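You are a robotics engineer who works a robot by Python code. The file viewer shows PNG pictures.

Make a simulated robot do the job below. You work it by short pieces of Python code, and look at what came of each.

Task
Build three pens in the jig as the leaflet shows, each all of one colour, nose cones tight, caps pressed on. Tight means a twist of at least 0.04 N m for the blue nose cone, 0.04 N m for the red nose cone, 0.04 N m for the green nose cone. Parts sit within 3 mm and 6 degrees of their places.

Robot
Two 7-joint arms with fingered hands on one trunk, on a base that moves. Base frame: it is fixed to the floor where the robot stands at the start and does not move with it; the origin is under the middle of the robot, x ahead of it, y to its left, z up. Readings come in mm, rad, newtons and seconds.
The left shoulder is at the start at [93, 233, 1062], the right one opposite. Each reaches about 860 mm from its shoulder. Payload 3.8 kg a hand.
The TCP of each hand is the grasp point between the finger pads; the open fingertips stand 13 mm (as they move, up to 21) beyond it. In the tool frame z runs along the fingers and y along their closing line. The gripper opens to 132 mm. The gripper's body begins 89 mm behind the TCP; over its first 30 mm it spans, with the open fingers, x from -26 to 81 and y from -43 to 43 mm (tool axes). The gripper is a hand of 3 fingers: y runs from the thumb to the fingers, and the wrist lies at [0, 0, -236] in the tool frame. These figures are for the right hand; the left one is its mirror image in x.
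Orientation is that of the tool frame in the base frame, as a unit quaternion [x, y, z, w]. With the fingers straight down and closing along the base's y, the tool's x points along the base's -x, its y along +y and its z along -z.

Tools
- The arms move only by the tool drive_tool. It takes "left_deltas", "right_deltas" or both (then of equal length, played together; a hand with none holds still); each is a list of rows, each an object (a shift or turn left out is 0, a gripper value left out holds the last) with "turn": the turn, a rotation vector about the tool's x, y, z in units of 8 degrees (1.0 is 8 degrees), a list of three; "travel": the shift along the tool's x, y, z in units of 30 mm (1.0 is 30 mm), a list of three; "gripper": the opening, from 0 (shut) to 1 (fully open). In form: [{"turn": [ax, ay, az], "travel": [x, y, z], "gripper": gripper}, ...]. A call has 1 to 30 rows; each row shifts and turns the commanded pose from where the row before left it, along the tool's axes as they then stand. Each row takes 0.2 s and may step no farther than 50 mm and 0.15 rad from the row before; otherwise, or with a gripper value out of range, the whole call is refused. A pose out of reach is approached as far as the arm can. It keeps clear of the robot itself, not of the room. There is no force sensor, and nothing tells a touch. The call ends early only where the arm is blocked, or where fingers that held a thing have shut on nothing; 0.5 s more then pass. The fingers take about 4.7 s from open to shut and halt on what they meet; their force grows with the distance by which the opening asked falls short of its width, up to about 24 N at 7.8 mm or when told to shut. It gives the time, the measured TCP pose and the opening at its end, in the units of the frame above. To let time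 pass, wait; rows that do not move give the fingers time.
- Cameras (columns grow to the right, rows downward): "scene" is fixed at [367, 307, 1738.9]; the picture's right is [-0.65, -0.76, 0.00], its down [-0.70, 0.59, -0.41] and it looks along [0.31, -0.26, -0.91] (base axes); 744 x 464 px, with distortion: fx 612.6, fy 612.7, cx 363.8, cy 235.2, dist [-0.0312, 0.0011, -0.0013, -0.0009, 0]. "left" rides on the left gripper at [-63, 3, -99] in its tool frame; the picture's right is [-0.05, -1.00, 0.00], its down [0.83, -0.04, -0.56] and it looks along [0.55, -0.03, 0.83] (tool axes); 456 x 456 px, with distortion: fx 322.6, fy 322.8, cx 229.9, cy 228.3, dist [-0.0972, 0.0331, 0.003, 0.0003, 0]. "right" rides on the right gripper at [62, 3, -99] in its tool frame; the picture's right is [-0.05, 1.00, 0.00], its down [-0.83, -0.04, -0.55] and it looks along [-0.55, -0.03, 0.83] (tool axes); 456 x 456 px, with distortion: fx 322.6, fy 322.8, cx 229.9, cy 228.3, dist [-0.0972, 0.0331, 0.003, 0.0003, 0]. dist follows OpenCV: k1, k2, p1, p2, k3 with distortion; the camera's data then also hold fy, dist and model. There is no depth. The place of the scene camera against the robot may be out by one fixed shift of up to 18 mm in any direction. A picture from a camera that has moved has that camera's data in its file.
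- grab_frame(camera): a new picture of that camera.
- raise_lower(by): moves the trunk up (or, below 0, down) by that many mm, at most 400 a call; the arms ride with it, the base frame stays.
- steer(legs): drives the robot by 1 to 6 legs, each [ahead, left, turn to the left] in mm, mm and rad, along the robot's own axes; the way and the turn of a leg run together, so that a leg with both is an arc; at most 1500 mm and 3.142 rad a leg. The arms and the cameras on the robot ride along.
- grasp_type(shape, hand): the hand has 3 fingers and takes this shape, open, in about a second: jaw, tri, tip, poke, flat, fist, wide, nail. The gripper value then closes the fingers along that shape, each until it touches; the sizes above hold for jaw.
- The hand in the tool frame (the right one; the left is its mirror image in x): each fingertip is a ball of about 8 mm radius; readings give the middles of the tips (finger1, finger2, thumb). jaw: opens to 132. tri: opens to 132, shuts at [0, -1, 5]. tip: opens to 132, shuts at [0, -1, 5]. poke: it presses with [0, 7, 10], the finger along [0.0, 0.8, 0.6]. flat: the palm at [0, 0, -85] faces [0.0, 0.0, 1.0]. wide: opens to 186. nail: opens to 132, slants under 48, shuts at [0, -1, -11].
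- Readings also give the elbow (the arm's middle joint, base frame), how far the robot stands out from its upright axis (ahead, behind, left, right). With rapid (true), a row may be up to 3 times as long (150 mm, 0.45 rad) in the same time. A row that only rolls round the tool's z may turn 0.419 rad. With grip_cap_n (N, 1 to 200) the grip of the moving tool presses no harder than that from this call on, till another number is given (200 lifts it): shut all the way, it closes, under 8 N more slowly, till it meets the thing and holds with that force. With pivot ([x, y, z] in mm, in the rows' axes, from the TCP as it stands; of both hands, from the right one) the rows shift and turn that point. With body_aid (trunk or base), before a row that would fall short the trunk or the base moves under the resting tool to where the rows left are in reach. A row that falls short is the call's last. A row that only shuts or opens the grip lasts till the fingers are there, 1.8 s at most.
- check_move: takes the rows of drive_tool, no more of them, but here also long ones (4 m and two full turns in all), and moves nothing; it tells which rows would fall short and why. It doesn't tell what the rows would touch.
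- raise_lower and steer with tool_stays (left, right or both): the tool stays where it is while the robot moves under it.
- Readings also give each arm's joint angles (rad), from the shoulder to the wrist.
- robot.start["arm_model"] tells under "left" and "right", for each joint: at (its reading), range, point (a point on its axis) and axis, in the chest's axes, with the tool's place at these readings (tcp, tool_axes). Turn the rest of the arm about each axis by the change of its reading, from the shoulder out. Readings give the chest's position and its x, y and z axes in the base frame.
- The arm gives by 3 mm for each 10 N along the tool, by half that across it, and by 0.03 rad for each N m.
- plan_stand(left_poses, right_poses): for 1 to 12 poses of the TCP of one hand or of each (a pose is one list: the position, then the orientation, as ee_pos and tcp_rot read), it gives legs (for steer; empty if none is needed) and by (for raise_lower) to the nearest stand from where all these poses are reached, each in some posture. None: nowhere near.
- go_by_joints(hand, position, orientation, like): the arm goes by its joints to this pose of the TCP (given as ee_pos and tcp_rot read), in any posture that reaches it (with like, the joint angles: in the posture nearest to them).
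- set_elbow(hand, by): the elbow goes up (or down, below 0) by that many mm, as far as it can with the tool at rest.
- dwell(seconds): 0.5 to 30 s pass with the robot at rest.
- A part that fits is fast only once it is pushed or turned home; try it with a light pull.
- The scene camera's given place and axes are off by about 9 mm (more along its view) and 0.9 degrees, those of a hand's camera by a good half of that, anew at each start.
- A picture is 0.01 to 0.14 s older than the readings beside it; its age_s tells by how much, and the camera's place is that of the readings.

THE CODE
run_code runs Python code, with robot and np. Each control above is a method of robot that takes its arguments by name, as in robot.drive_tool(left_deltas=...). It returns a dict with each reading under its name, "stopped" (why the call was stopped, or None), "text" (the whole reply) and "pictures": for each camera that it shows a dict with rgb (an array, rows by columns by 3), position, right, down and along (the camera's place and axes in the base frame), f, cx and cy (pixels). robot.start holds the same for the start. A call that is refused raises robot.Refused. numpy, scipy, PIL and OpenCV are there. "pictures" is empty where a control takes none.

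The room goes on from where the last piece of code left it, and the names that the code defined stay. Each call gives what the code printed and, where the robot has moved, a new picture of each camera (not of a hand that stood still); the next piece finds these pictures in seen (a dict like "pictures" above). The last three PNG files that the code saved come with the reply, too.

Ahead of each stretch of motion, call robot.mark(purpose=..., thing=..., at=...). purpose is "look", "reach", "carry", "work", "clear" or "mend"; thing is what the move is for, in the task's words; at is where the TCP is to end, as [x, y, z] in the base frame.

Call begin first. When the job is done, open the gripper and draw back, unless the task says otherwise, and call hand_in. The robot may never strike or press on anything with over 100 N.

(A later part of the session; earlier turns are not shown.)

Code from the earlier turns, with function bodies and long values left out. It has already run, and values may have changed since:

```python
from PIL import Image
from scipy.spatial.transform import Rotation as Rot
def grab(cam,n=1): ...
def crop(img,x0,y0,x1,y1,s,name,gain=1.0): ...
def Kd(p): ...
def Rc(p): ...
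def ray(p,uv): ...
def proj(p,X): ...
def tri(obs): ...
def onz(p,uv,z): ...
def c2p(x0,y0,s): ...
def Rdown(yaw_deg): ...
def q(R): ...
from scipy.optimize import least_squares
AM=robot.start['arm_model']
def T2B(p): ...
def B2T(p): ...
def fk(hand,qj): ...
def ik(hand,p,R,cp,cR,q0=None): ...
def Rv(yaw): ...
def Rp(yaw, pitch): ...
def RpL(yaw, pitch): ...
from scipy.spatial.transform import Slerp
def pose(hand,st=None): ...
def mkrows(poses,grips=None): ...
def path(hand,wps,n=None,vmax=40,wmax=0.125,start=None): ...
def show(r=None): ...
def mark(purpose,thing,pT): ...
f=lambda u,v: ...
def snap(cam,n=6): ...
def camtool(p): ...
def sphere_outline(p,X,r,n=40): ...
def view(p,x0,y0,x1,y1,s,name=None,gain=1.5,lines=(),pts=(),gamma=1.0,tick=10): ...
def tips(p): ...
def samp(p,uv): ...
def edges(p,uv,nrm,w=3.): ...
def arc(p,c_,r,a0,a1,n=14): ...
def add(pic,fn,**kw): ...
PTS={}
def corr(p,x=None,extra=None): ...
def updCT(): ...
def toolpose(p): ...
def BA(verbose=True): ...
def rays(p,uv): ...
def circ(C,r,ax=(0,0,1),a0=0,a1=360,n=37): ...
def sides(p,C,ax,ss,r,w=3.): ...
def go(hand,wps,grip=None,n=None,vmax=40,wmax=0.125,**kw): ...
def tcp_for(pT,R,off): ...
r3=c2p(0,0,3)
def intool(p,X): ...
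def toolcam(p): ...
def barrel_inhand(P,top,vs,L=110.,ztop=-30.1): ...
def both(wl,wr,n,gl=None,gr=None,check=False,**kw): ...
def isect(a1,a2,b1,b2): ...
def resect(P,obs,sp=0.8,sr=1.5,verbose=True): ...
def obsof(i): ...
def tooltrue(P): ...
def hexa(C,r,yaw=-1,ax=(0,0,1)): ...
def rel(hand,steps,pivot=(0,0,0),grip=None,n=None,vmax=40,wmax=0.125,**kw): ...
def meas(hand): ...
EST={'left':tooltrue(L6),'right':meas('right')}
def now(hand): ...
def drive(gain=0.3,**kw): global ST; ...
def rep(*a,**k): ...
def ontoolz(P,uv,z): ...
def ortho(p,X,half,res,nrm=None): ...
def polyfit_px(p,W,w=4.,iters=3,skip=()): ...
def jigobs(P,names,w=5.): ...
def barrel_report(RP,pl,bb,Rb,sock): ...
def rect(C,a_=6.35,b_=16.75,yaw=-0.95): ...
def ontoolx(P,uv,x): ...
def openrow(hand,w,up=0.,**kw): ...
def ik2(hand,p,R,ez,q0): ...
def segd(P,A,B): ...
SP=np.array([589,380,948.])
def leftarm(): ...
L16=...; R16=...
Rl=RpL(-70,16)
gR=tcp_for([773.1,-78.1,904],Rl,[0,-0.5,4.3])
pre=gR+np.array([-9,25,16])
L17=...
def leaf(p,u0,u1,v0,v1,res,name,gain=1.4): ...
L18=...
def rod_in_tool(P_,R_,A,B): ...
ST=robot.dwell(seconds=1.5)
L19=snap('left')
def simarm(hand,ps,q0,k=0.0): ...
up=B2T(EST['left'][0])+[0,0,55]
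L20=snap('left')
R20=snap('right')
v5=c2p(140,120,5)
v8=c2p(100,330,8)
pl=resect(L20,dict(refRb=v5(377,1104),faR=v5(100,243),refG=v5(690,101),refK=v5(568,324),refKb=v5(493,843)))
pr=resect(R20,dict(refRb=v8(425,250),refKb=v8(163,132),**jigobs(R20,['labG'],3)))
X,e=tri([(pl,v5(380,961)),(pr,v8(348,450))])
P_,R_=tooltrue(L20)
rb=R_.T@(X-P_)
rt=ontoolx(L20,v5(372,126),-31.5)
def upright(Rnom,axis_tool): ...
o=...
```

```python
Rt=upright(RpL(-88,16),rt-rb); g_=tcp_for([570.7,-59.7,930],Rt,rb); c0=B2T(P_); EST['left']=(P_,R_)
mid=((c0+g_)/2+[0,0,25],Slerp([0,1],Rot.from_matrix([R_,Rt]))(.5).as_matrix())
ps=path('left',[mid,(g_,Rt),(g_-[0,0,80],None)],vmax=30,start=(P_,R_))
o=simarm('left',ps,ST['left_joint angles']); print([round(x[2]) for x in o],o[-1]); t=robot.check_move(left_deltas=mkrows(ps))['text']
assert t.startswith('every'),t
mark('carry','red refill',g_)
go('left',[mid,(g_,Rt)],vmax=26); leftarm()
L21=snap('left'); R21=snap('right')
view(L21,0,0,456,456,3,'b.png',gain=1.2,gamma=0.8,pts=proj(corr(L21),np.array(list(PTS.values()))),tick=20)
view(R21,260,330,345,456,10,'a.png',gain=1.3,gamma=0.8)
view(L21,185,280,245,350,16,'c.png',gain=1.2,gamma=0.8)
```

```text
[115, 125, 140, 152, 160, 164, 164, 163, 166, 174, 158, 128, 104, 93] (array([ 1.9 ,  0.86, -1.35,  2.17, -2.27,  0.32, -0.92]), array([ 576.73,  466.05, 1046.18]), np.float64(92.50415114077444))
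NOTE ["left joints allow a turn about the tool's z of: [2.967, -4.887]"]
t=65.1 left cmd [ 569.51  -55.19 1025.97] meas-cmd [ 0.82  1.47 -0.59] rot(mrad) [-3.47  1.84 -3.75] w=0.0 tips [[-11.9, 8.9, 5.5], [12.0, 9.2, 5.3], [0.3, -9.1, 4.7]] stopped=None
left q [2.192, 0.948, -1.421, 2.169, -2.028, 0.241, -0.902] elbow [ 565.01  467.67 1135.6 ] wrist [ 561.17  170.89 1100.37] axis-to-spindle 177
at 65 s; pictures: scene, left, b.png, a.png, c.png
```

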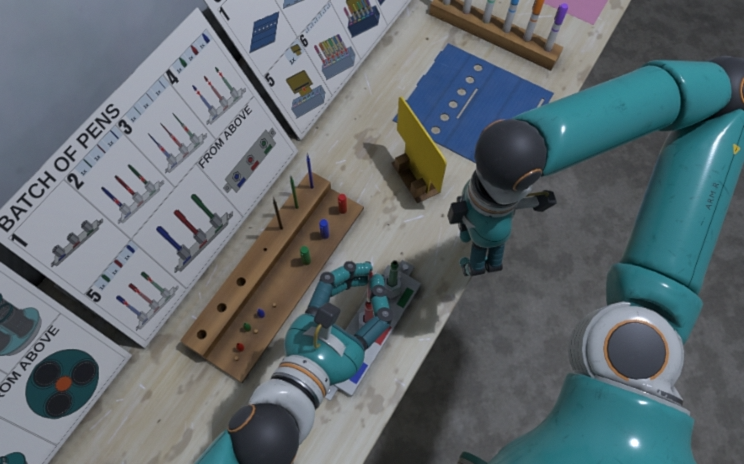

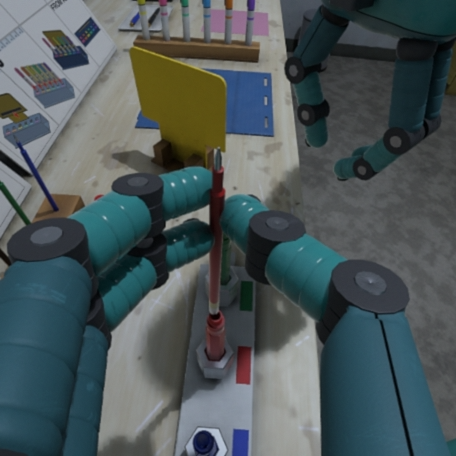

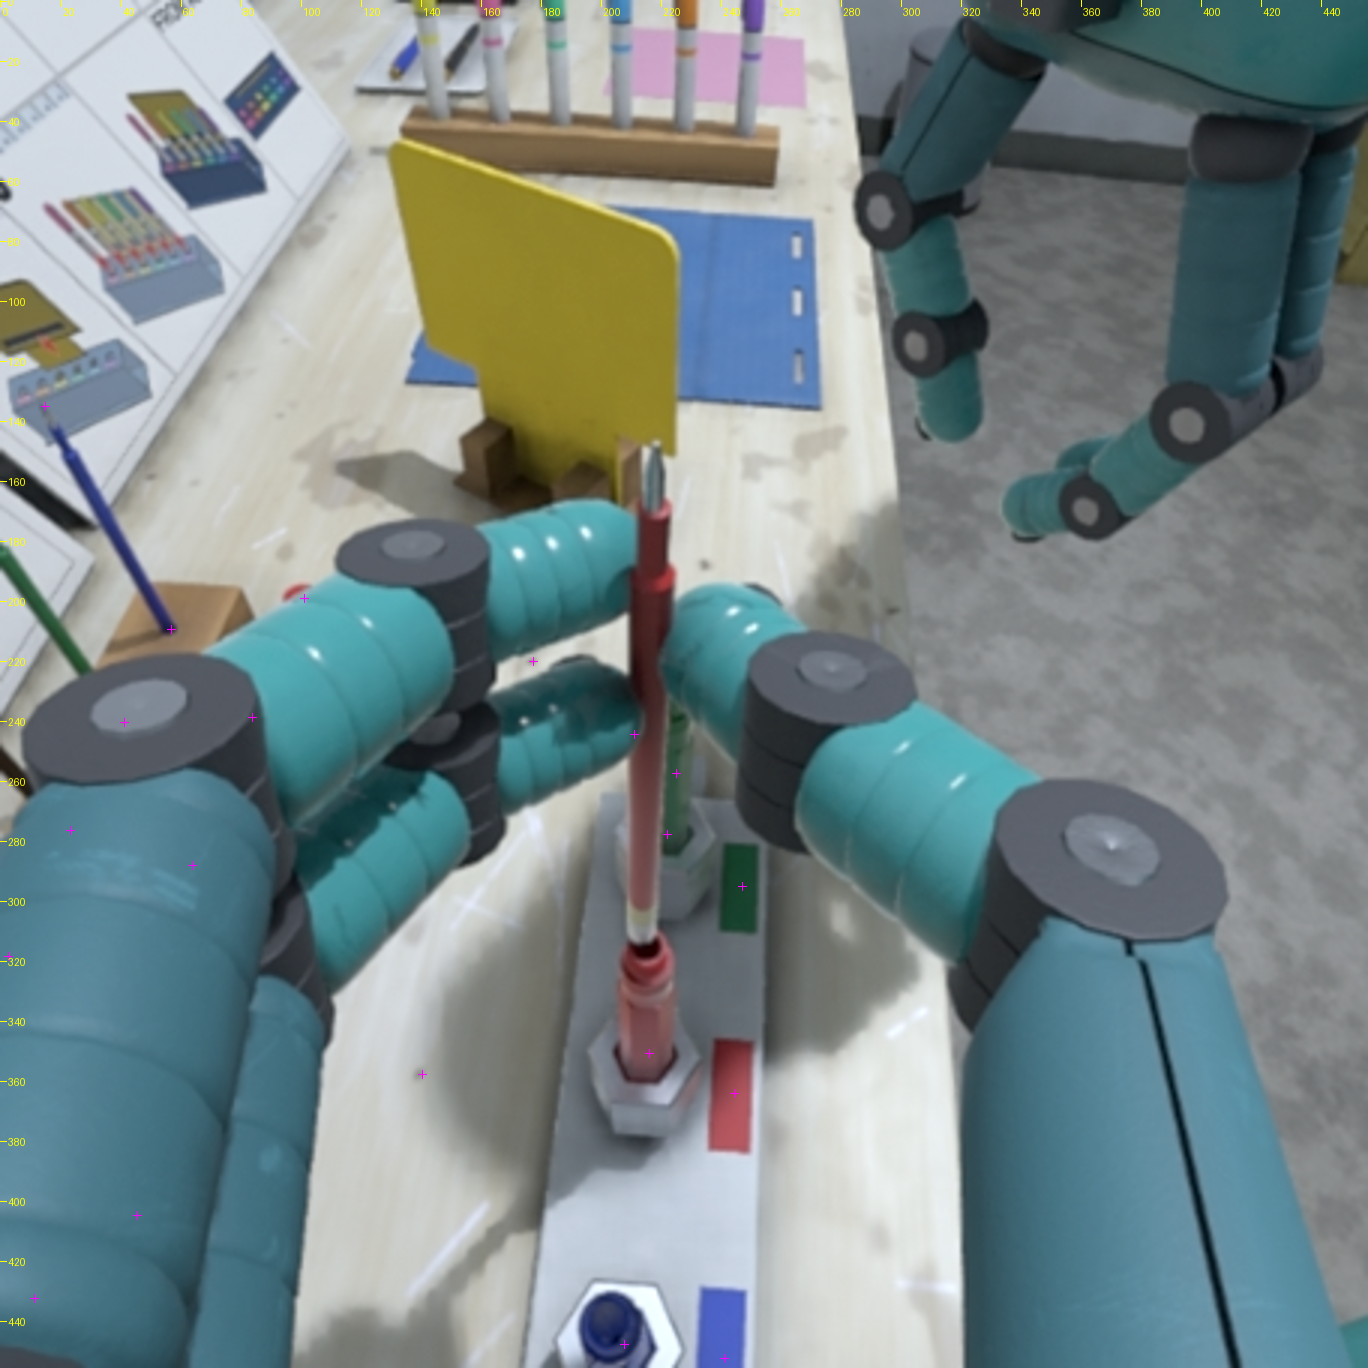

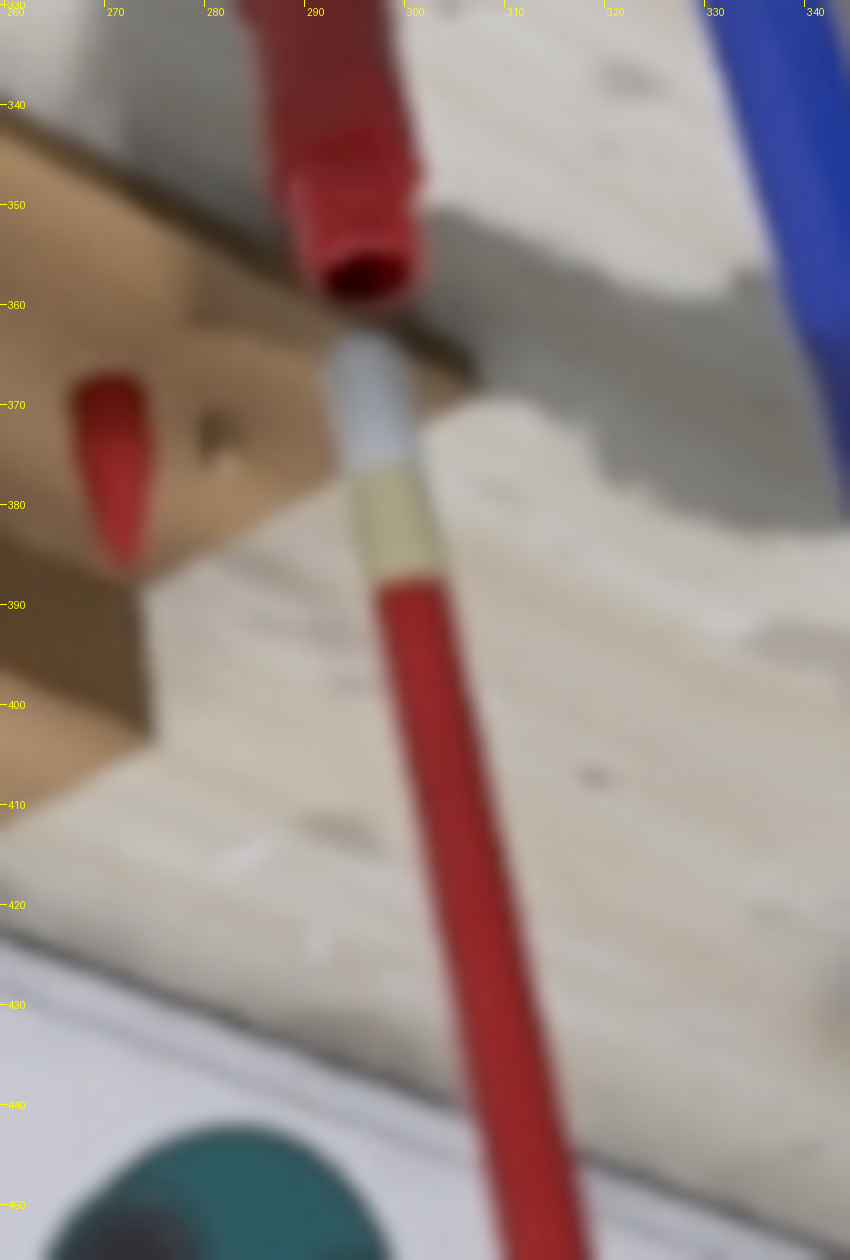

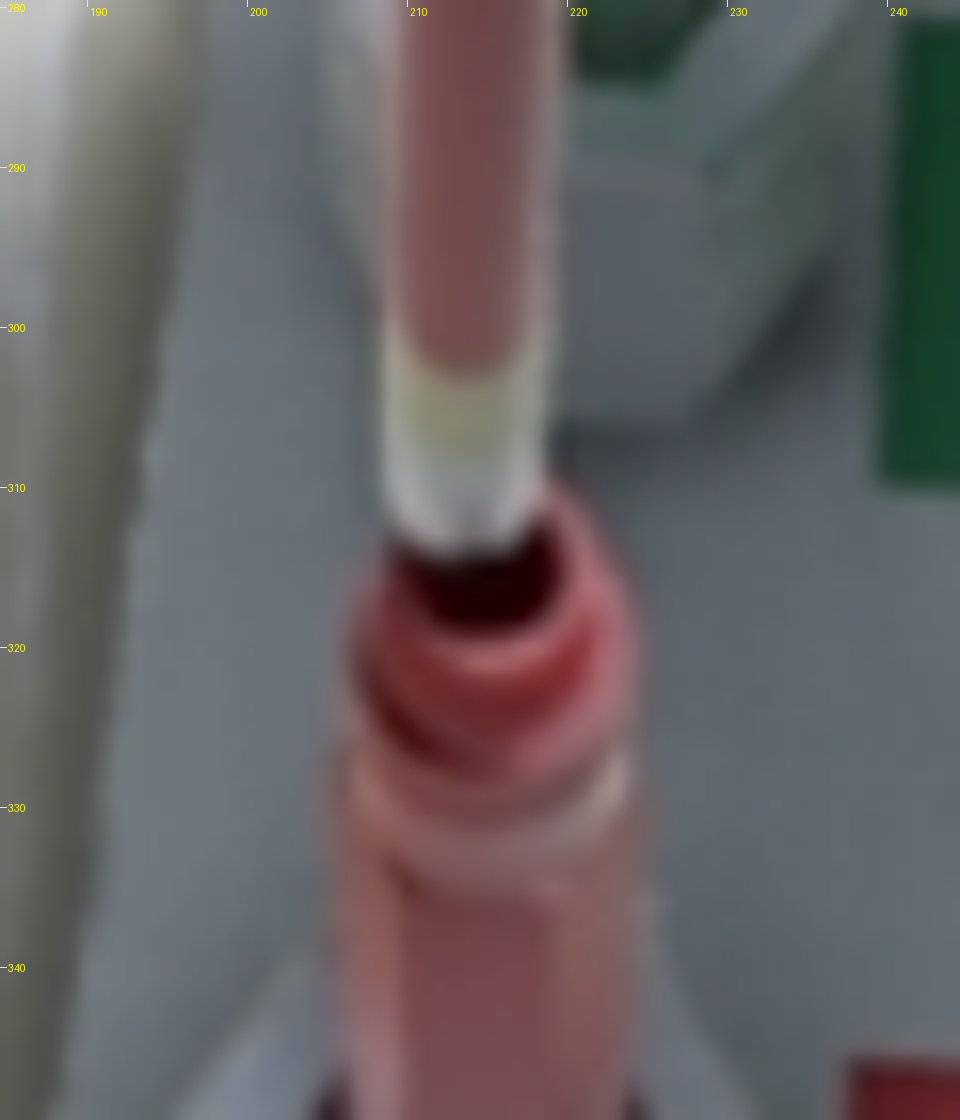

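```python
v16=c2p(185,280,16); v10=c2p(260,330,10)
pl=resect(L21,{**jigobs(L21,['labG','labR'],3),'spot2':r3(418,1077),'refB':r3(43,409)})
R21['extra']=R16['extra']; pr=resect(R21,{**obsof('R16'),**jigobs(R21,['labG'],3)})
def refill_report(LP,pl,pr,mouthL,mouthR,botL,botR,tipL,Lr=127.7):
    M,e1=tri([(pl,mouthL),(pr,mouthR)]); Bm,e2=tri([(pl,botL),(pr,botR)]); P_,R_=tooltrue(LP)
    o,v=ray(pl,tipL); bq=v@(Bm-o); s_=bq-np.sqrt(bq*bq-((Bm-o)@(Bm-o)-Lr*Lr)); Tp=o+s_*v; ax=(Tp-Bm)/Lr
    print('mouth',B2T(M),e1,'bottom',B2T(Bm),e2,'need',B2T(M-Bm),'axis',B2T(ax).round(4).tolist(),'\ntool',B2T(P_),'bottom in tool',R_.T@(Bm-P_),'tip',R_.T@(Tp-P_))
    ss,lo,hi,G,lat,E=sides(pr,Bm,ax,np.arange(22,60,5),2.5,2.); print(B2T(lat),hi-lo,(hi+lo)/2)
    return M,Bm,ax,R_.T@(Bm-P_)
M,Bm,ax,rb=refill_report(L21,pl,pr,v16(479,552),v10(362,274),v16(464,494),v10(365,352),r3(656,441))
def both_view(Ls,Rs,pl,pr,C,lines,name,half=22,s=14,gain=1.25):
    ims=[]
    for P,p in ((Ls,pl),(Rs,pr)):
        u=proj(p,C); ims.append(view(P,round(u[0])-half,round(u[1])-half,round(u[0])+half,round(u[1])+half,s,gain=gain,gamma=0.8,lines=[proj(p,l) for l in lines]))
        print('crop',round(u[0])-half,round(u[1])-half,s,end='; ')
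    im=Image.new('RGB',(ims[0].width*2,ims[0].height)); im.paste(ims[0],(0,0)); im.paste(ims[1],(ims[0].width,0)); im.save(name); print('second at',ims[0].width)
both_view(L21,R21,pl,pr,M,[circ(M,3.3),circ(Bm,2.5)],'a.png')
```

```text
labG [-1.  -0.1] 0.2;  labR [-1.25 -0.05] 0.2;
resect [-1.01 -0.16  0.47 -0.86 -0.26 -1.02] rms 0.34
  labG [0.26 0.45] 0.1;
resect [-0.33 -0.63  0.5   0.33 -0.19  2.47] rms 0.37
mouth [570.64 -60.09 922.03] [0.09, 0.09] bottom [571.35 -60.13 927.88] [0.11, 0.11] need [-0.71  0.04 -5.86] axis [-0.0202, 0.0095, 0.9998] 
tool [ 568.78  -53.31 1025.39] bottom in tool [90.32  0.99 37.45] tip [-30.38   0.25  -4.25]
[-0.79  0.61 -0.02] [5.13 5.19 5.13 5.12 5.12 5.12 5.06 5.23] [-0.33 -0.29 -0.25 -0.25 -0.18 -0.12 -0.09 -0.11]
crop 193 292 14; crop 274 335 14; second at 616
at 65 s; pictures: a.png
```

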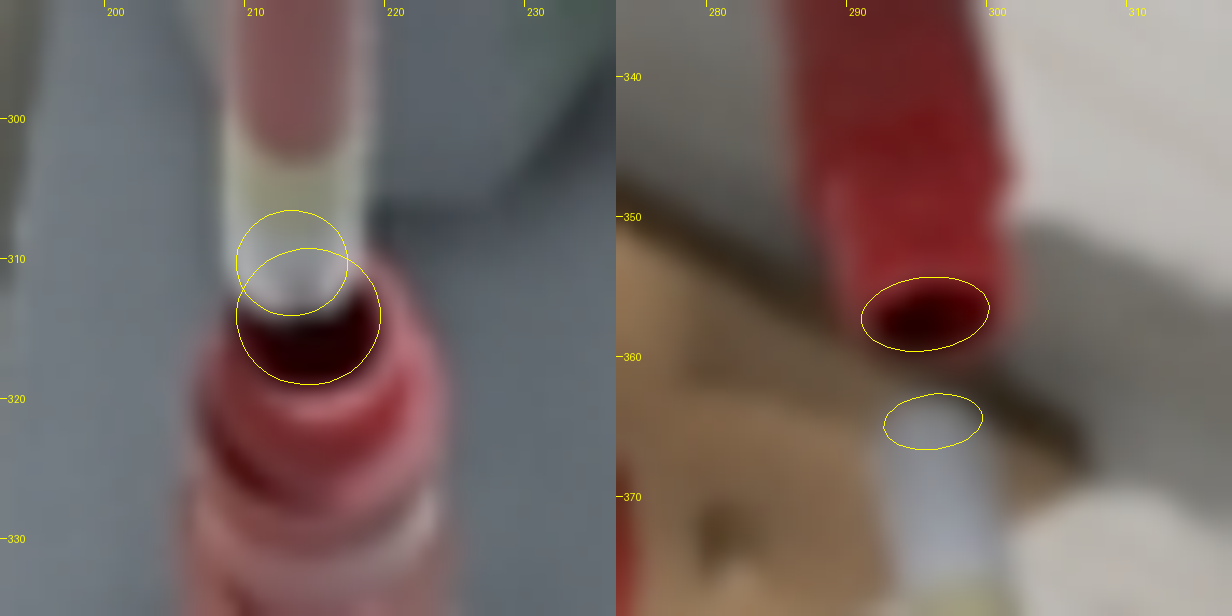

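```python
EST['left']=tooltrue(L21)
mark('carry','red refill',B2T(EST['left'][0])+[1,-1.5,-78])
rel('left',[([-0.7,0.4,-3],None),([-0.7,0.4,-11],None)],vmax=3.5,gain=0)
L22=snap('left'); R22=snap('right')
both_view(L22,R22,corr(L22),pr,M,[],'a.png',half=30,s=10)
```

```text
NOTE ["left joints allow a turn about the tool's z of: [2.967, -4.887]"]
t=66.5 left cmd [ 568.08  -52.91 1014.39] meas-cmd [ 0.64  0.08 -0.36] rot(mrad) [ 1.02 -1.18 -0.58] w=0.0 tips [[-11.9, 8.9, 5.5], [12.0, 9.2, 5.3], [0.3, -9.1, 4.7]] stopped=None
crop 185 276 10; crop 266 327 10; second at 600
at 67 s; pictures: scene, left, a.png
```

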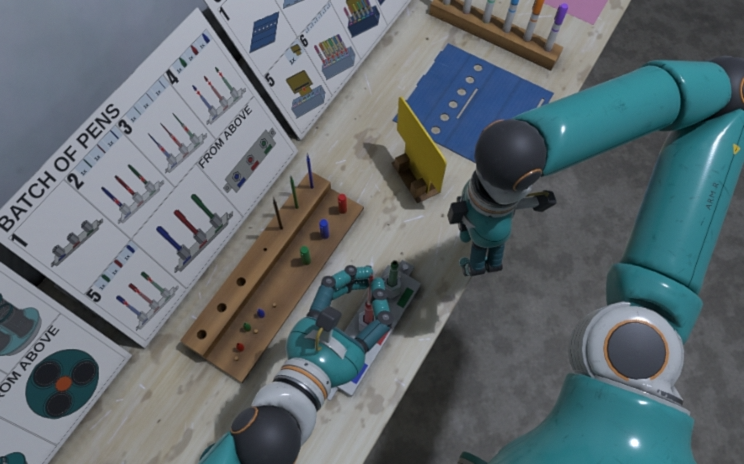

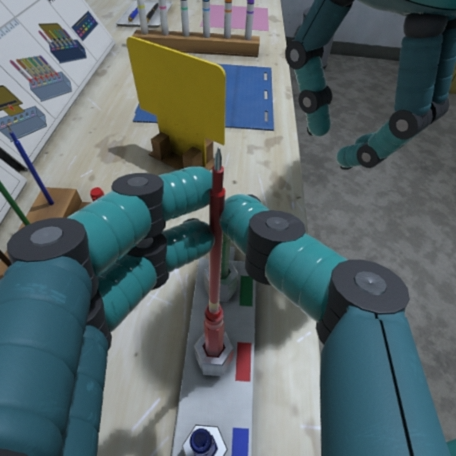

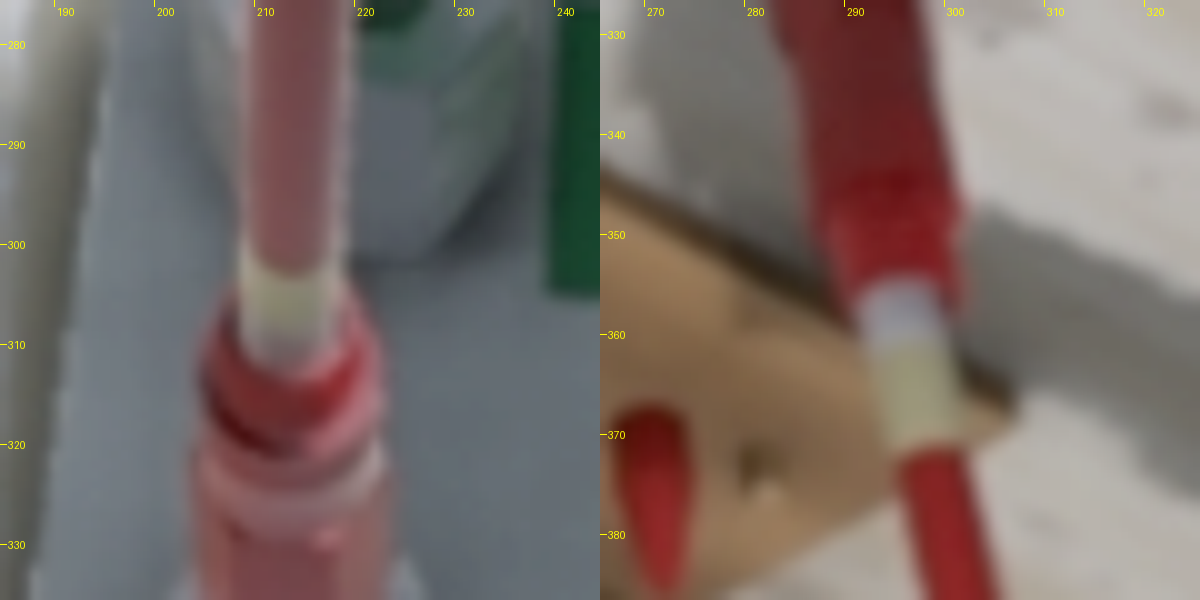

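```python
rel('left',[([1.8,-1.4,-25],[0.015,0.02,0]),([1.8,-1.4,-70],None)],pivot=[0,0.4,6.2],vmax=10); leftarm()
L23=snap('left'); R23=snap('right')
both_view(L23,R23,corr(L23),pr,M,[],'a.png',half=90,s=4)
```

```text
NOTE ["left joints allow a turn about the tool's z of: [2.793, -5.061]"]
t=69.0 left cmd [569.92 -54.34 944.49] meas-cmd [-0.81 -0.24  0.12] rot(mrad) [ 6.03 -6.89 -1.6 ] w=0.0 tips [[-11.8, 9.4, 6.1], [12.4, 9.5, 5.3], [0.5, -8.5, 5.7]] stopped=None
left q [1.936, 0.869, -1.379, 2.161, -2.234, 0.3, -0.923] elbow [ 576.92  466.15 1057.5 ] wrist [ 561.79  167.58 1024.1 ] axis-to-spindle 99
crop 123 154 4; crop 206 267 4; second at 720
at 69 s; pictures: scene, left, a.png
```

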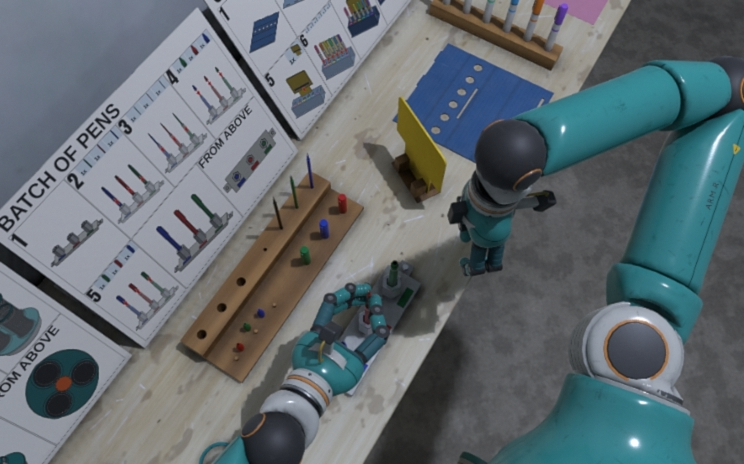

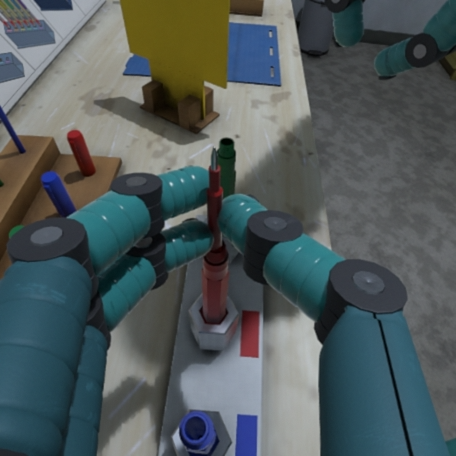

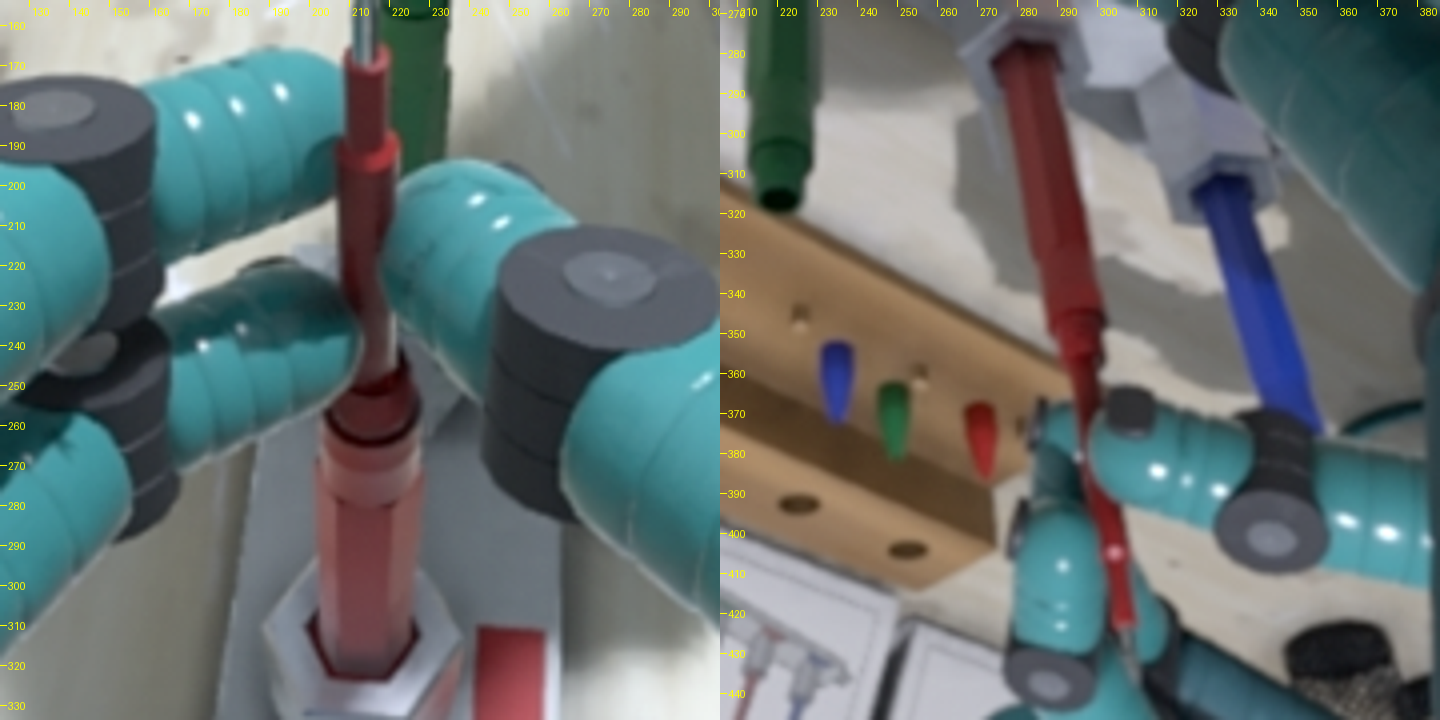

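```python
mark('clear','red refill',B2T(EST['left'][0]))
openrow('left',18)
L24=snap('left'); R24=snap('right')
both_view(L24,R24,corr(L24),pr,M,[],'a.png',half=45,s=8)
Rl=RpL(-85,14); gG=tcp_for([771.5,-167.9,904],Rl,[0,0,4.6]); c0=B2T(EST['left'][0])
wps=[(c0+[8,0,28],None),(gG+[-25,22,72],Rl),(gG+[0,8,52],Rl),(gG,Rl)]
ps=path('left',wps,vmax=26,start=now('left')); o=simarm('left',ps,ST['left_joint angles']); print([round(x[2]) for x in o],o[-1]); print(robot.check_move(left_deltas=mkrows(ps))['text'])
print(np.array([B2T(p_[0]) for p_ in ps]))
print(B2T(PTS['refG']),B2T(PTS['refGb']))
```

```text
NOTE ["left joints allow a turn about the tool's z of: [2.793, -5.061]"]
t=70.3 left cmd [569.68 -54.41 944.53] meas-cmd [-0.66 -0.13  0.37] rot(mrad) [ 4.36 -4.86 -1.13] w=18.3 tips [[-12.3, 17.2, 4.3], [12.5, 16.5, 4.7], [-0.1, -17.6, 4.2]] stopped=None
crop 168 199 8; crop 251 312 8; second at 720
[108, 126, 133, 136, 143, 156, 170, 184, 195, 203, 207, 208, 203, 195, 185, 177, 173] (array([ 2.25,  0.33, -2.02,  1.05, -2.17, -0.51, -0.61]), array([ 586.83,  278.45, 1092.17]), np.float64(172.91812222512672))
every row is in reach
left fingertips at the last pose, as now bent (base frame): [[803.0, 80.0, 916.0], [801.0, 85.0, 892.0], [769.0, 70.0, 904.0]]
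[[ 569.48  -54.45  944.64]
 [ 570.9   -54.45  952.79]
 [ 574.53  -54.45  968.37]
 [ 582.65  -55.12  973.31]
 [ 595.12  -59.2   974.31]
 [ 611.22  -66.36  975.13]
 [ 630.07  -75.91  975.77]
 [ 650.77  -87.13  976.27]
 [ 672.41  -99.33  976.63]
 [ 694.09 -111.8   976.88]
 [ 714.93 -123.84  977.03]
 [ 734.03 -134.75  977.1 ]
 [ 751.09 -144.01  976.21]
 [ 768.5  -152.86  963.7 ]
 [ 771.11 -158.08  947.97]
 [ 771.11 -161.85  928.56]
 [ 771.11 -163.25  913.35]
 [ 771.11 -163.45  905.11]]
[ 771.48 -167.79  937.75] [ 771.98 -167.74  830.79]
at 70 s; pictures: scene, left, a.png
```

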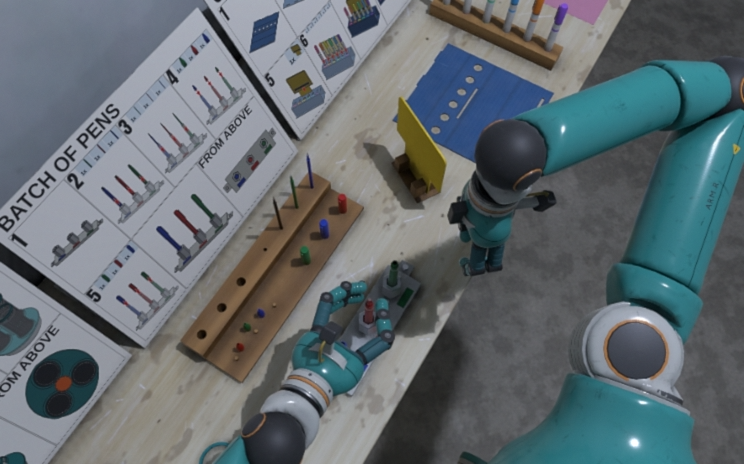

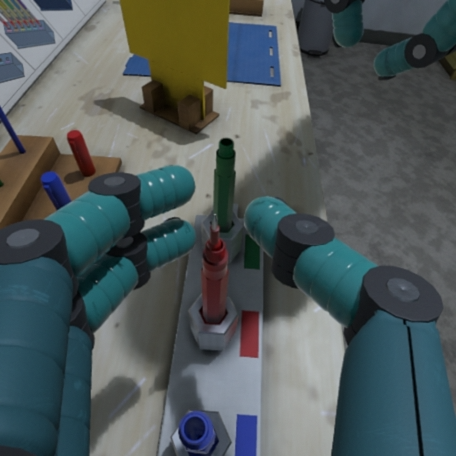

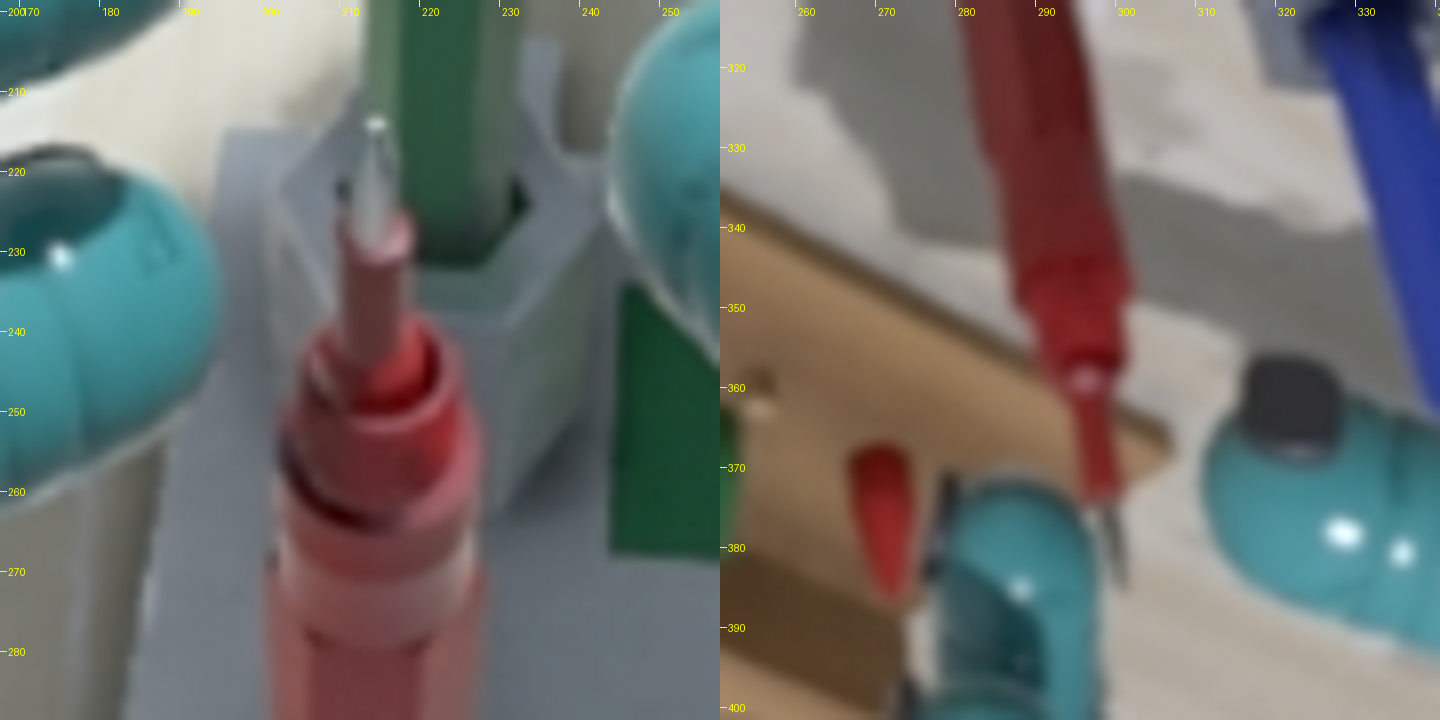

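```python
mark('reach','green refill',gG)
go('left',wps,vmax=24); leftarm()
L25=snap('left')
view(L25,0,0,456,456,3,'b.png',gain=1.2,gamma=0.8,pts=proj(corr(L25),np.array(list(PTS.values()))),tick=20)
```

```text
NOTE ["left joints allow a turn about the tool's z of: [2.793, -3.665]"]
t=74.4 left cmd [ 771.11 -163.45  905.11] meas-cmd [ 0.86 -0.14 -0.33] rot(mrad) [-0.65 -2.02  1.9 ] w=18.7 tips [[-12.3, 17.2, 4.3], [12.5, 16.5, 4.7], [0.3, -19.3, 4.1]] stopped=None
left q [2.258, 0.321, -2.044, 1.049, -2.126, -0.518, -0.628] elbow [ 588.29  276.18 1092.9 ] wrist [750.71  64.67 961.68] axis-to-spindle 176
at 74 s; pictures: scene, left, b.png
```

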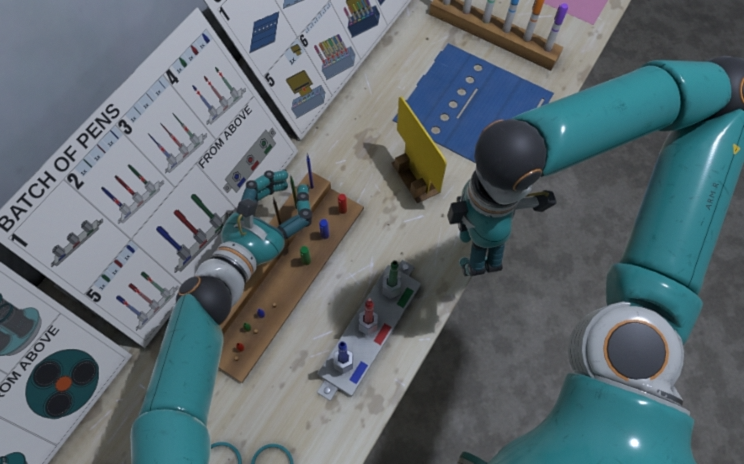

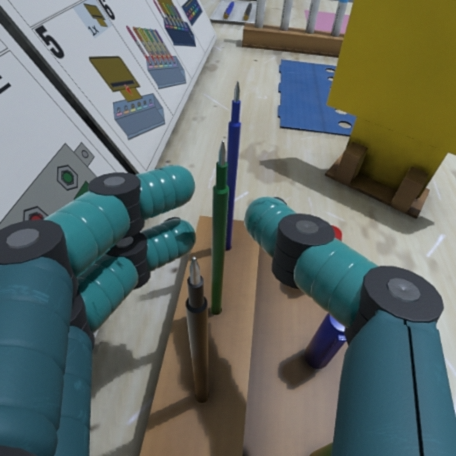

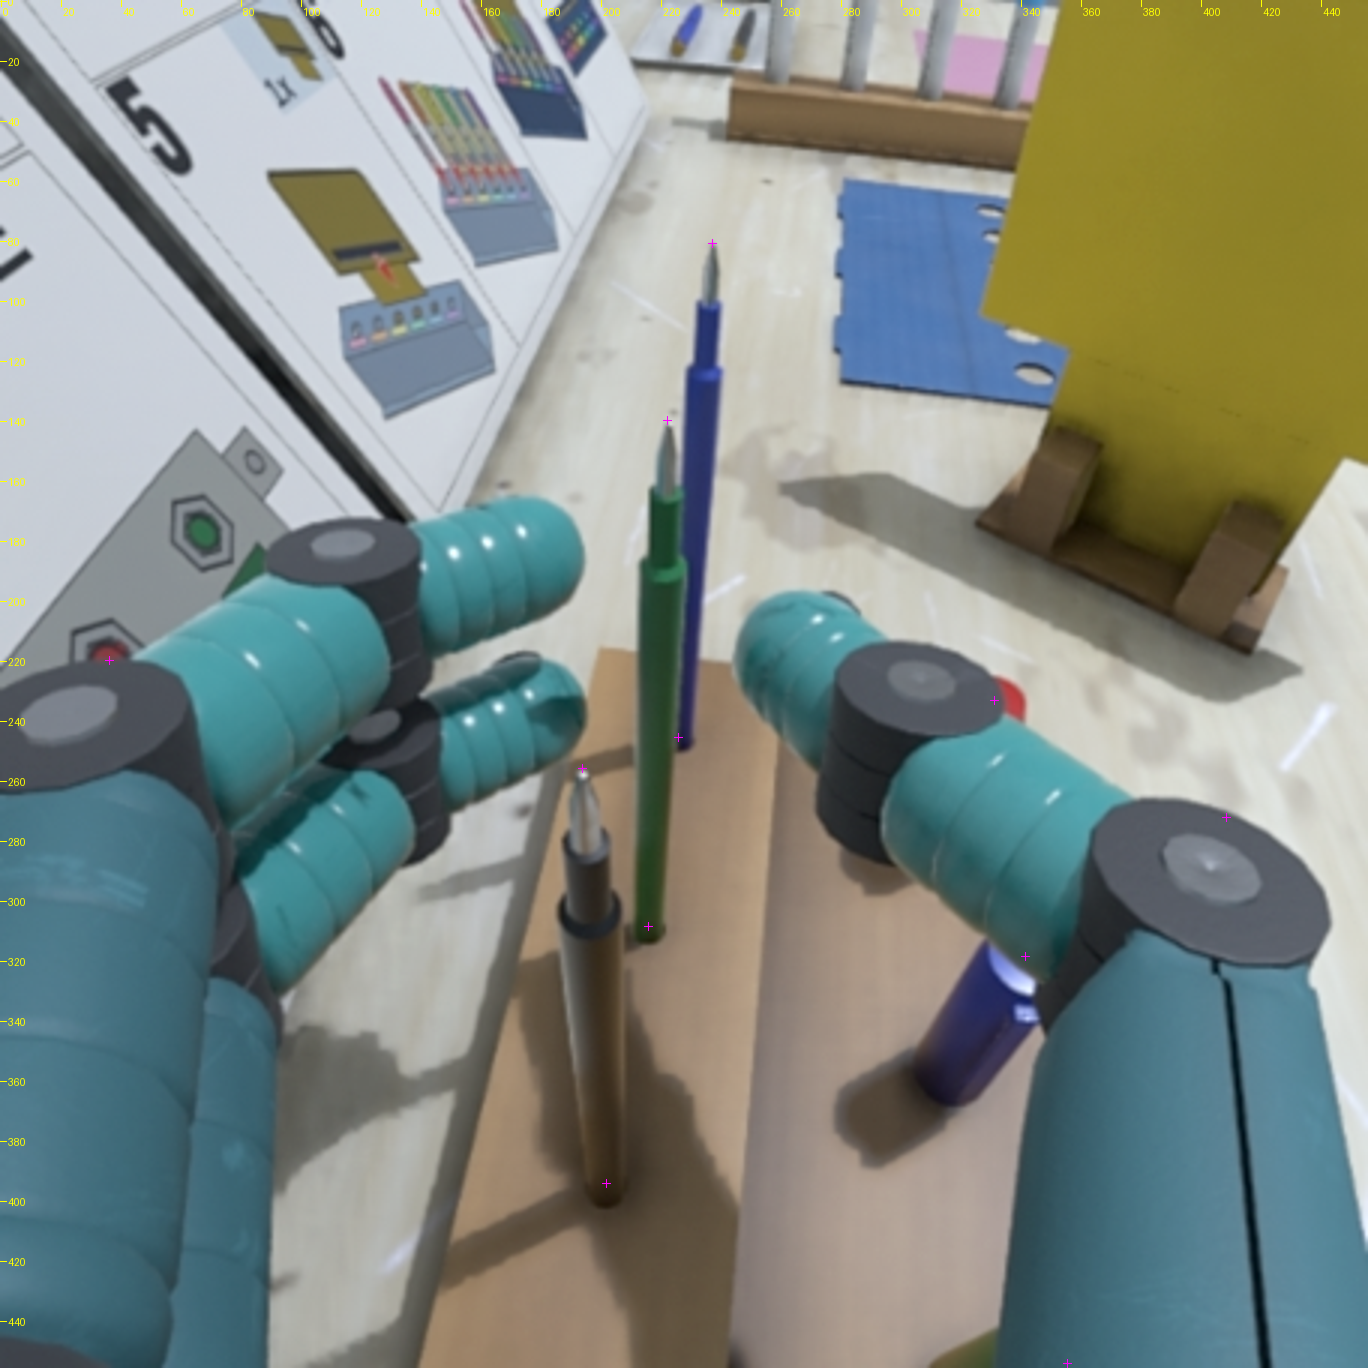

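```python
pl=resect(L25,dict(refB=r3(713,243),refG=r3(670,423),refK=r3(583,772),refGb=r3(649,928),refKb=r3(606,1187))); P_,R_=tooltrue(L25); EST['left']=(P_,R_)
rod,tp=rod_in_tool(P_,R_,PTS['refG'],PTS['refGb']); print(rod,tp)
mark('reach','green refill',gG)
drive(left_deltas=[{'travel':[0,float(rod[1,1]-0.2)/30,float(rod[1,2]-4.6)/30]},{'gripper':0},{'gripper':0}],grip_cap_n=6,gain=0)
La=snap('left',3); view(La,140,120,310,330,4,'c.png',gain=1.2,gamma=0.8)
c0=B2T(EST['left'][0]); th_=np.radians(16); axt=np.array([-np.cos(th_),0,-np.sin(th_)]); rb=np.array([0,0.5,5])-94.5*axt
Rt=upright(RpL(-88,16),axt+[0,1e-4,0]); g_=tcp_for([569.8,-129.9,931],Rt,rb)
mark('carry','green refill',g_)
up=mkrows(path('left',[(c0+[0,0,35],None),(c0+[0,0,60],None),(c0+[-30,6,100],None),(g_,Rt)],vmax=20,start=now('left')))
t=robot.check_move(left_deltas=up)['text']; assert t.startswith('every'),t
drive(left_deltas=up); leftarm()
L26=snap('left'); R26=snap('right')
pl=resect(L26,jigobs(L26,['labG','labR'],4)); pr=resect(R26,{**obsof('R16'),**jigobs(R26,['labG'],3)})
both_view(L26,R26,pl,pr,np.r_[PTS['sockG'][:2],926],[],'a.png')
view(L26,140,120,310,380,5,'b.png',gain=1.2,gamma=0.8)
```

```text
resect [ 0.28 -0.44 -0.23 -0.01  0.17  0.75] rms 0.27
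[[-12.    -0.94   0.53]
 [  0.    -0.9    3.52]
 [ 12.    -0.86   6.5 ]] [-32.67  -1.01  -4.63]
NOTE ["left joints allow a turn about the tool's z of: [2.793, -3.665]"]
t=75.9 left cmd [ 771.03 -163.35  905.19] meas-cmd [-0.58  0.25  1.14] rot(mrad) [ 0.07 -0.61 -1.39] w=0.5 tips [[-11.8, 7.2, 6.0], [11.5, 6.8, 5.1], [0.1, -11.3, 3.6]] stopped=None
NOTE ["left joints allow a turn about the tool's z of: [2.967, -4.887]"]
t=80.3 left cmd [ 569.12 -125.11 1026.88] meas-cmd [-0.05  2.07  2.03] rot(mrad) [-1.78  5.47 -5.95] w=0.0 tips [[-12.4, 7.5, 6.3], [11.5, 6.8, 5.1], [0.1, -11.3, 3.6]] stopped=None
left q [2.117, 0.712, -1.316, 2.011, -2.161, 0.33, -0.819] elbow [ 590.47  402.36 1097.8 ] wrist [ 562.46  104.44 1093.18] axis-to-spindle 151
  labG [-0.35 -0.16] 0.19;  labR [-0.47 -0.61] 0.07;
resect [-0.32  0.19  0.34  0.09  0.33  0.06] rms 0.09
  labG [-0.18  0.54] 0.09;
resect [-0.27 -0.63  0.6   0.45 -0.53  2.71] rms 0.38
crop 191 299 14; crop 199 300 14; second at 616
at 80 s; pictures: scene, left, c.png, a.png, b.png
```

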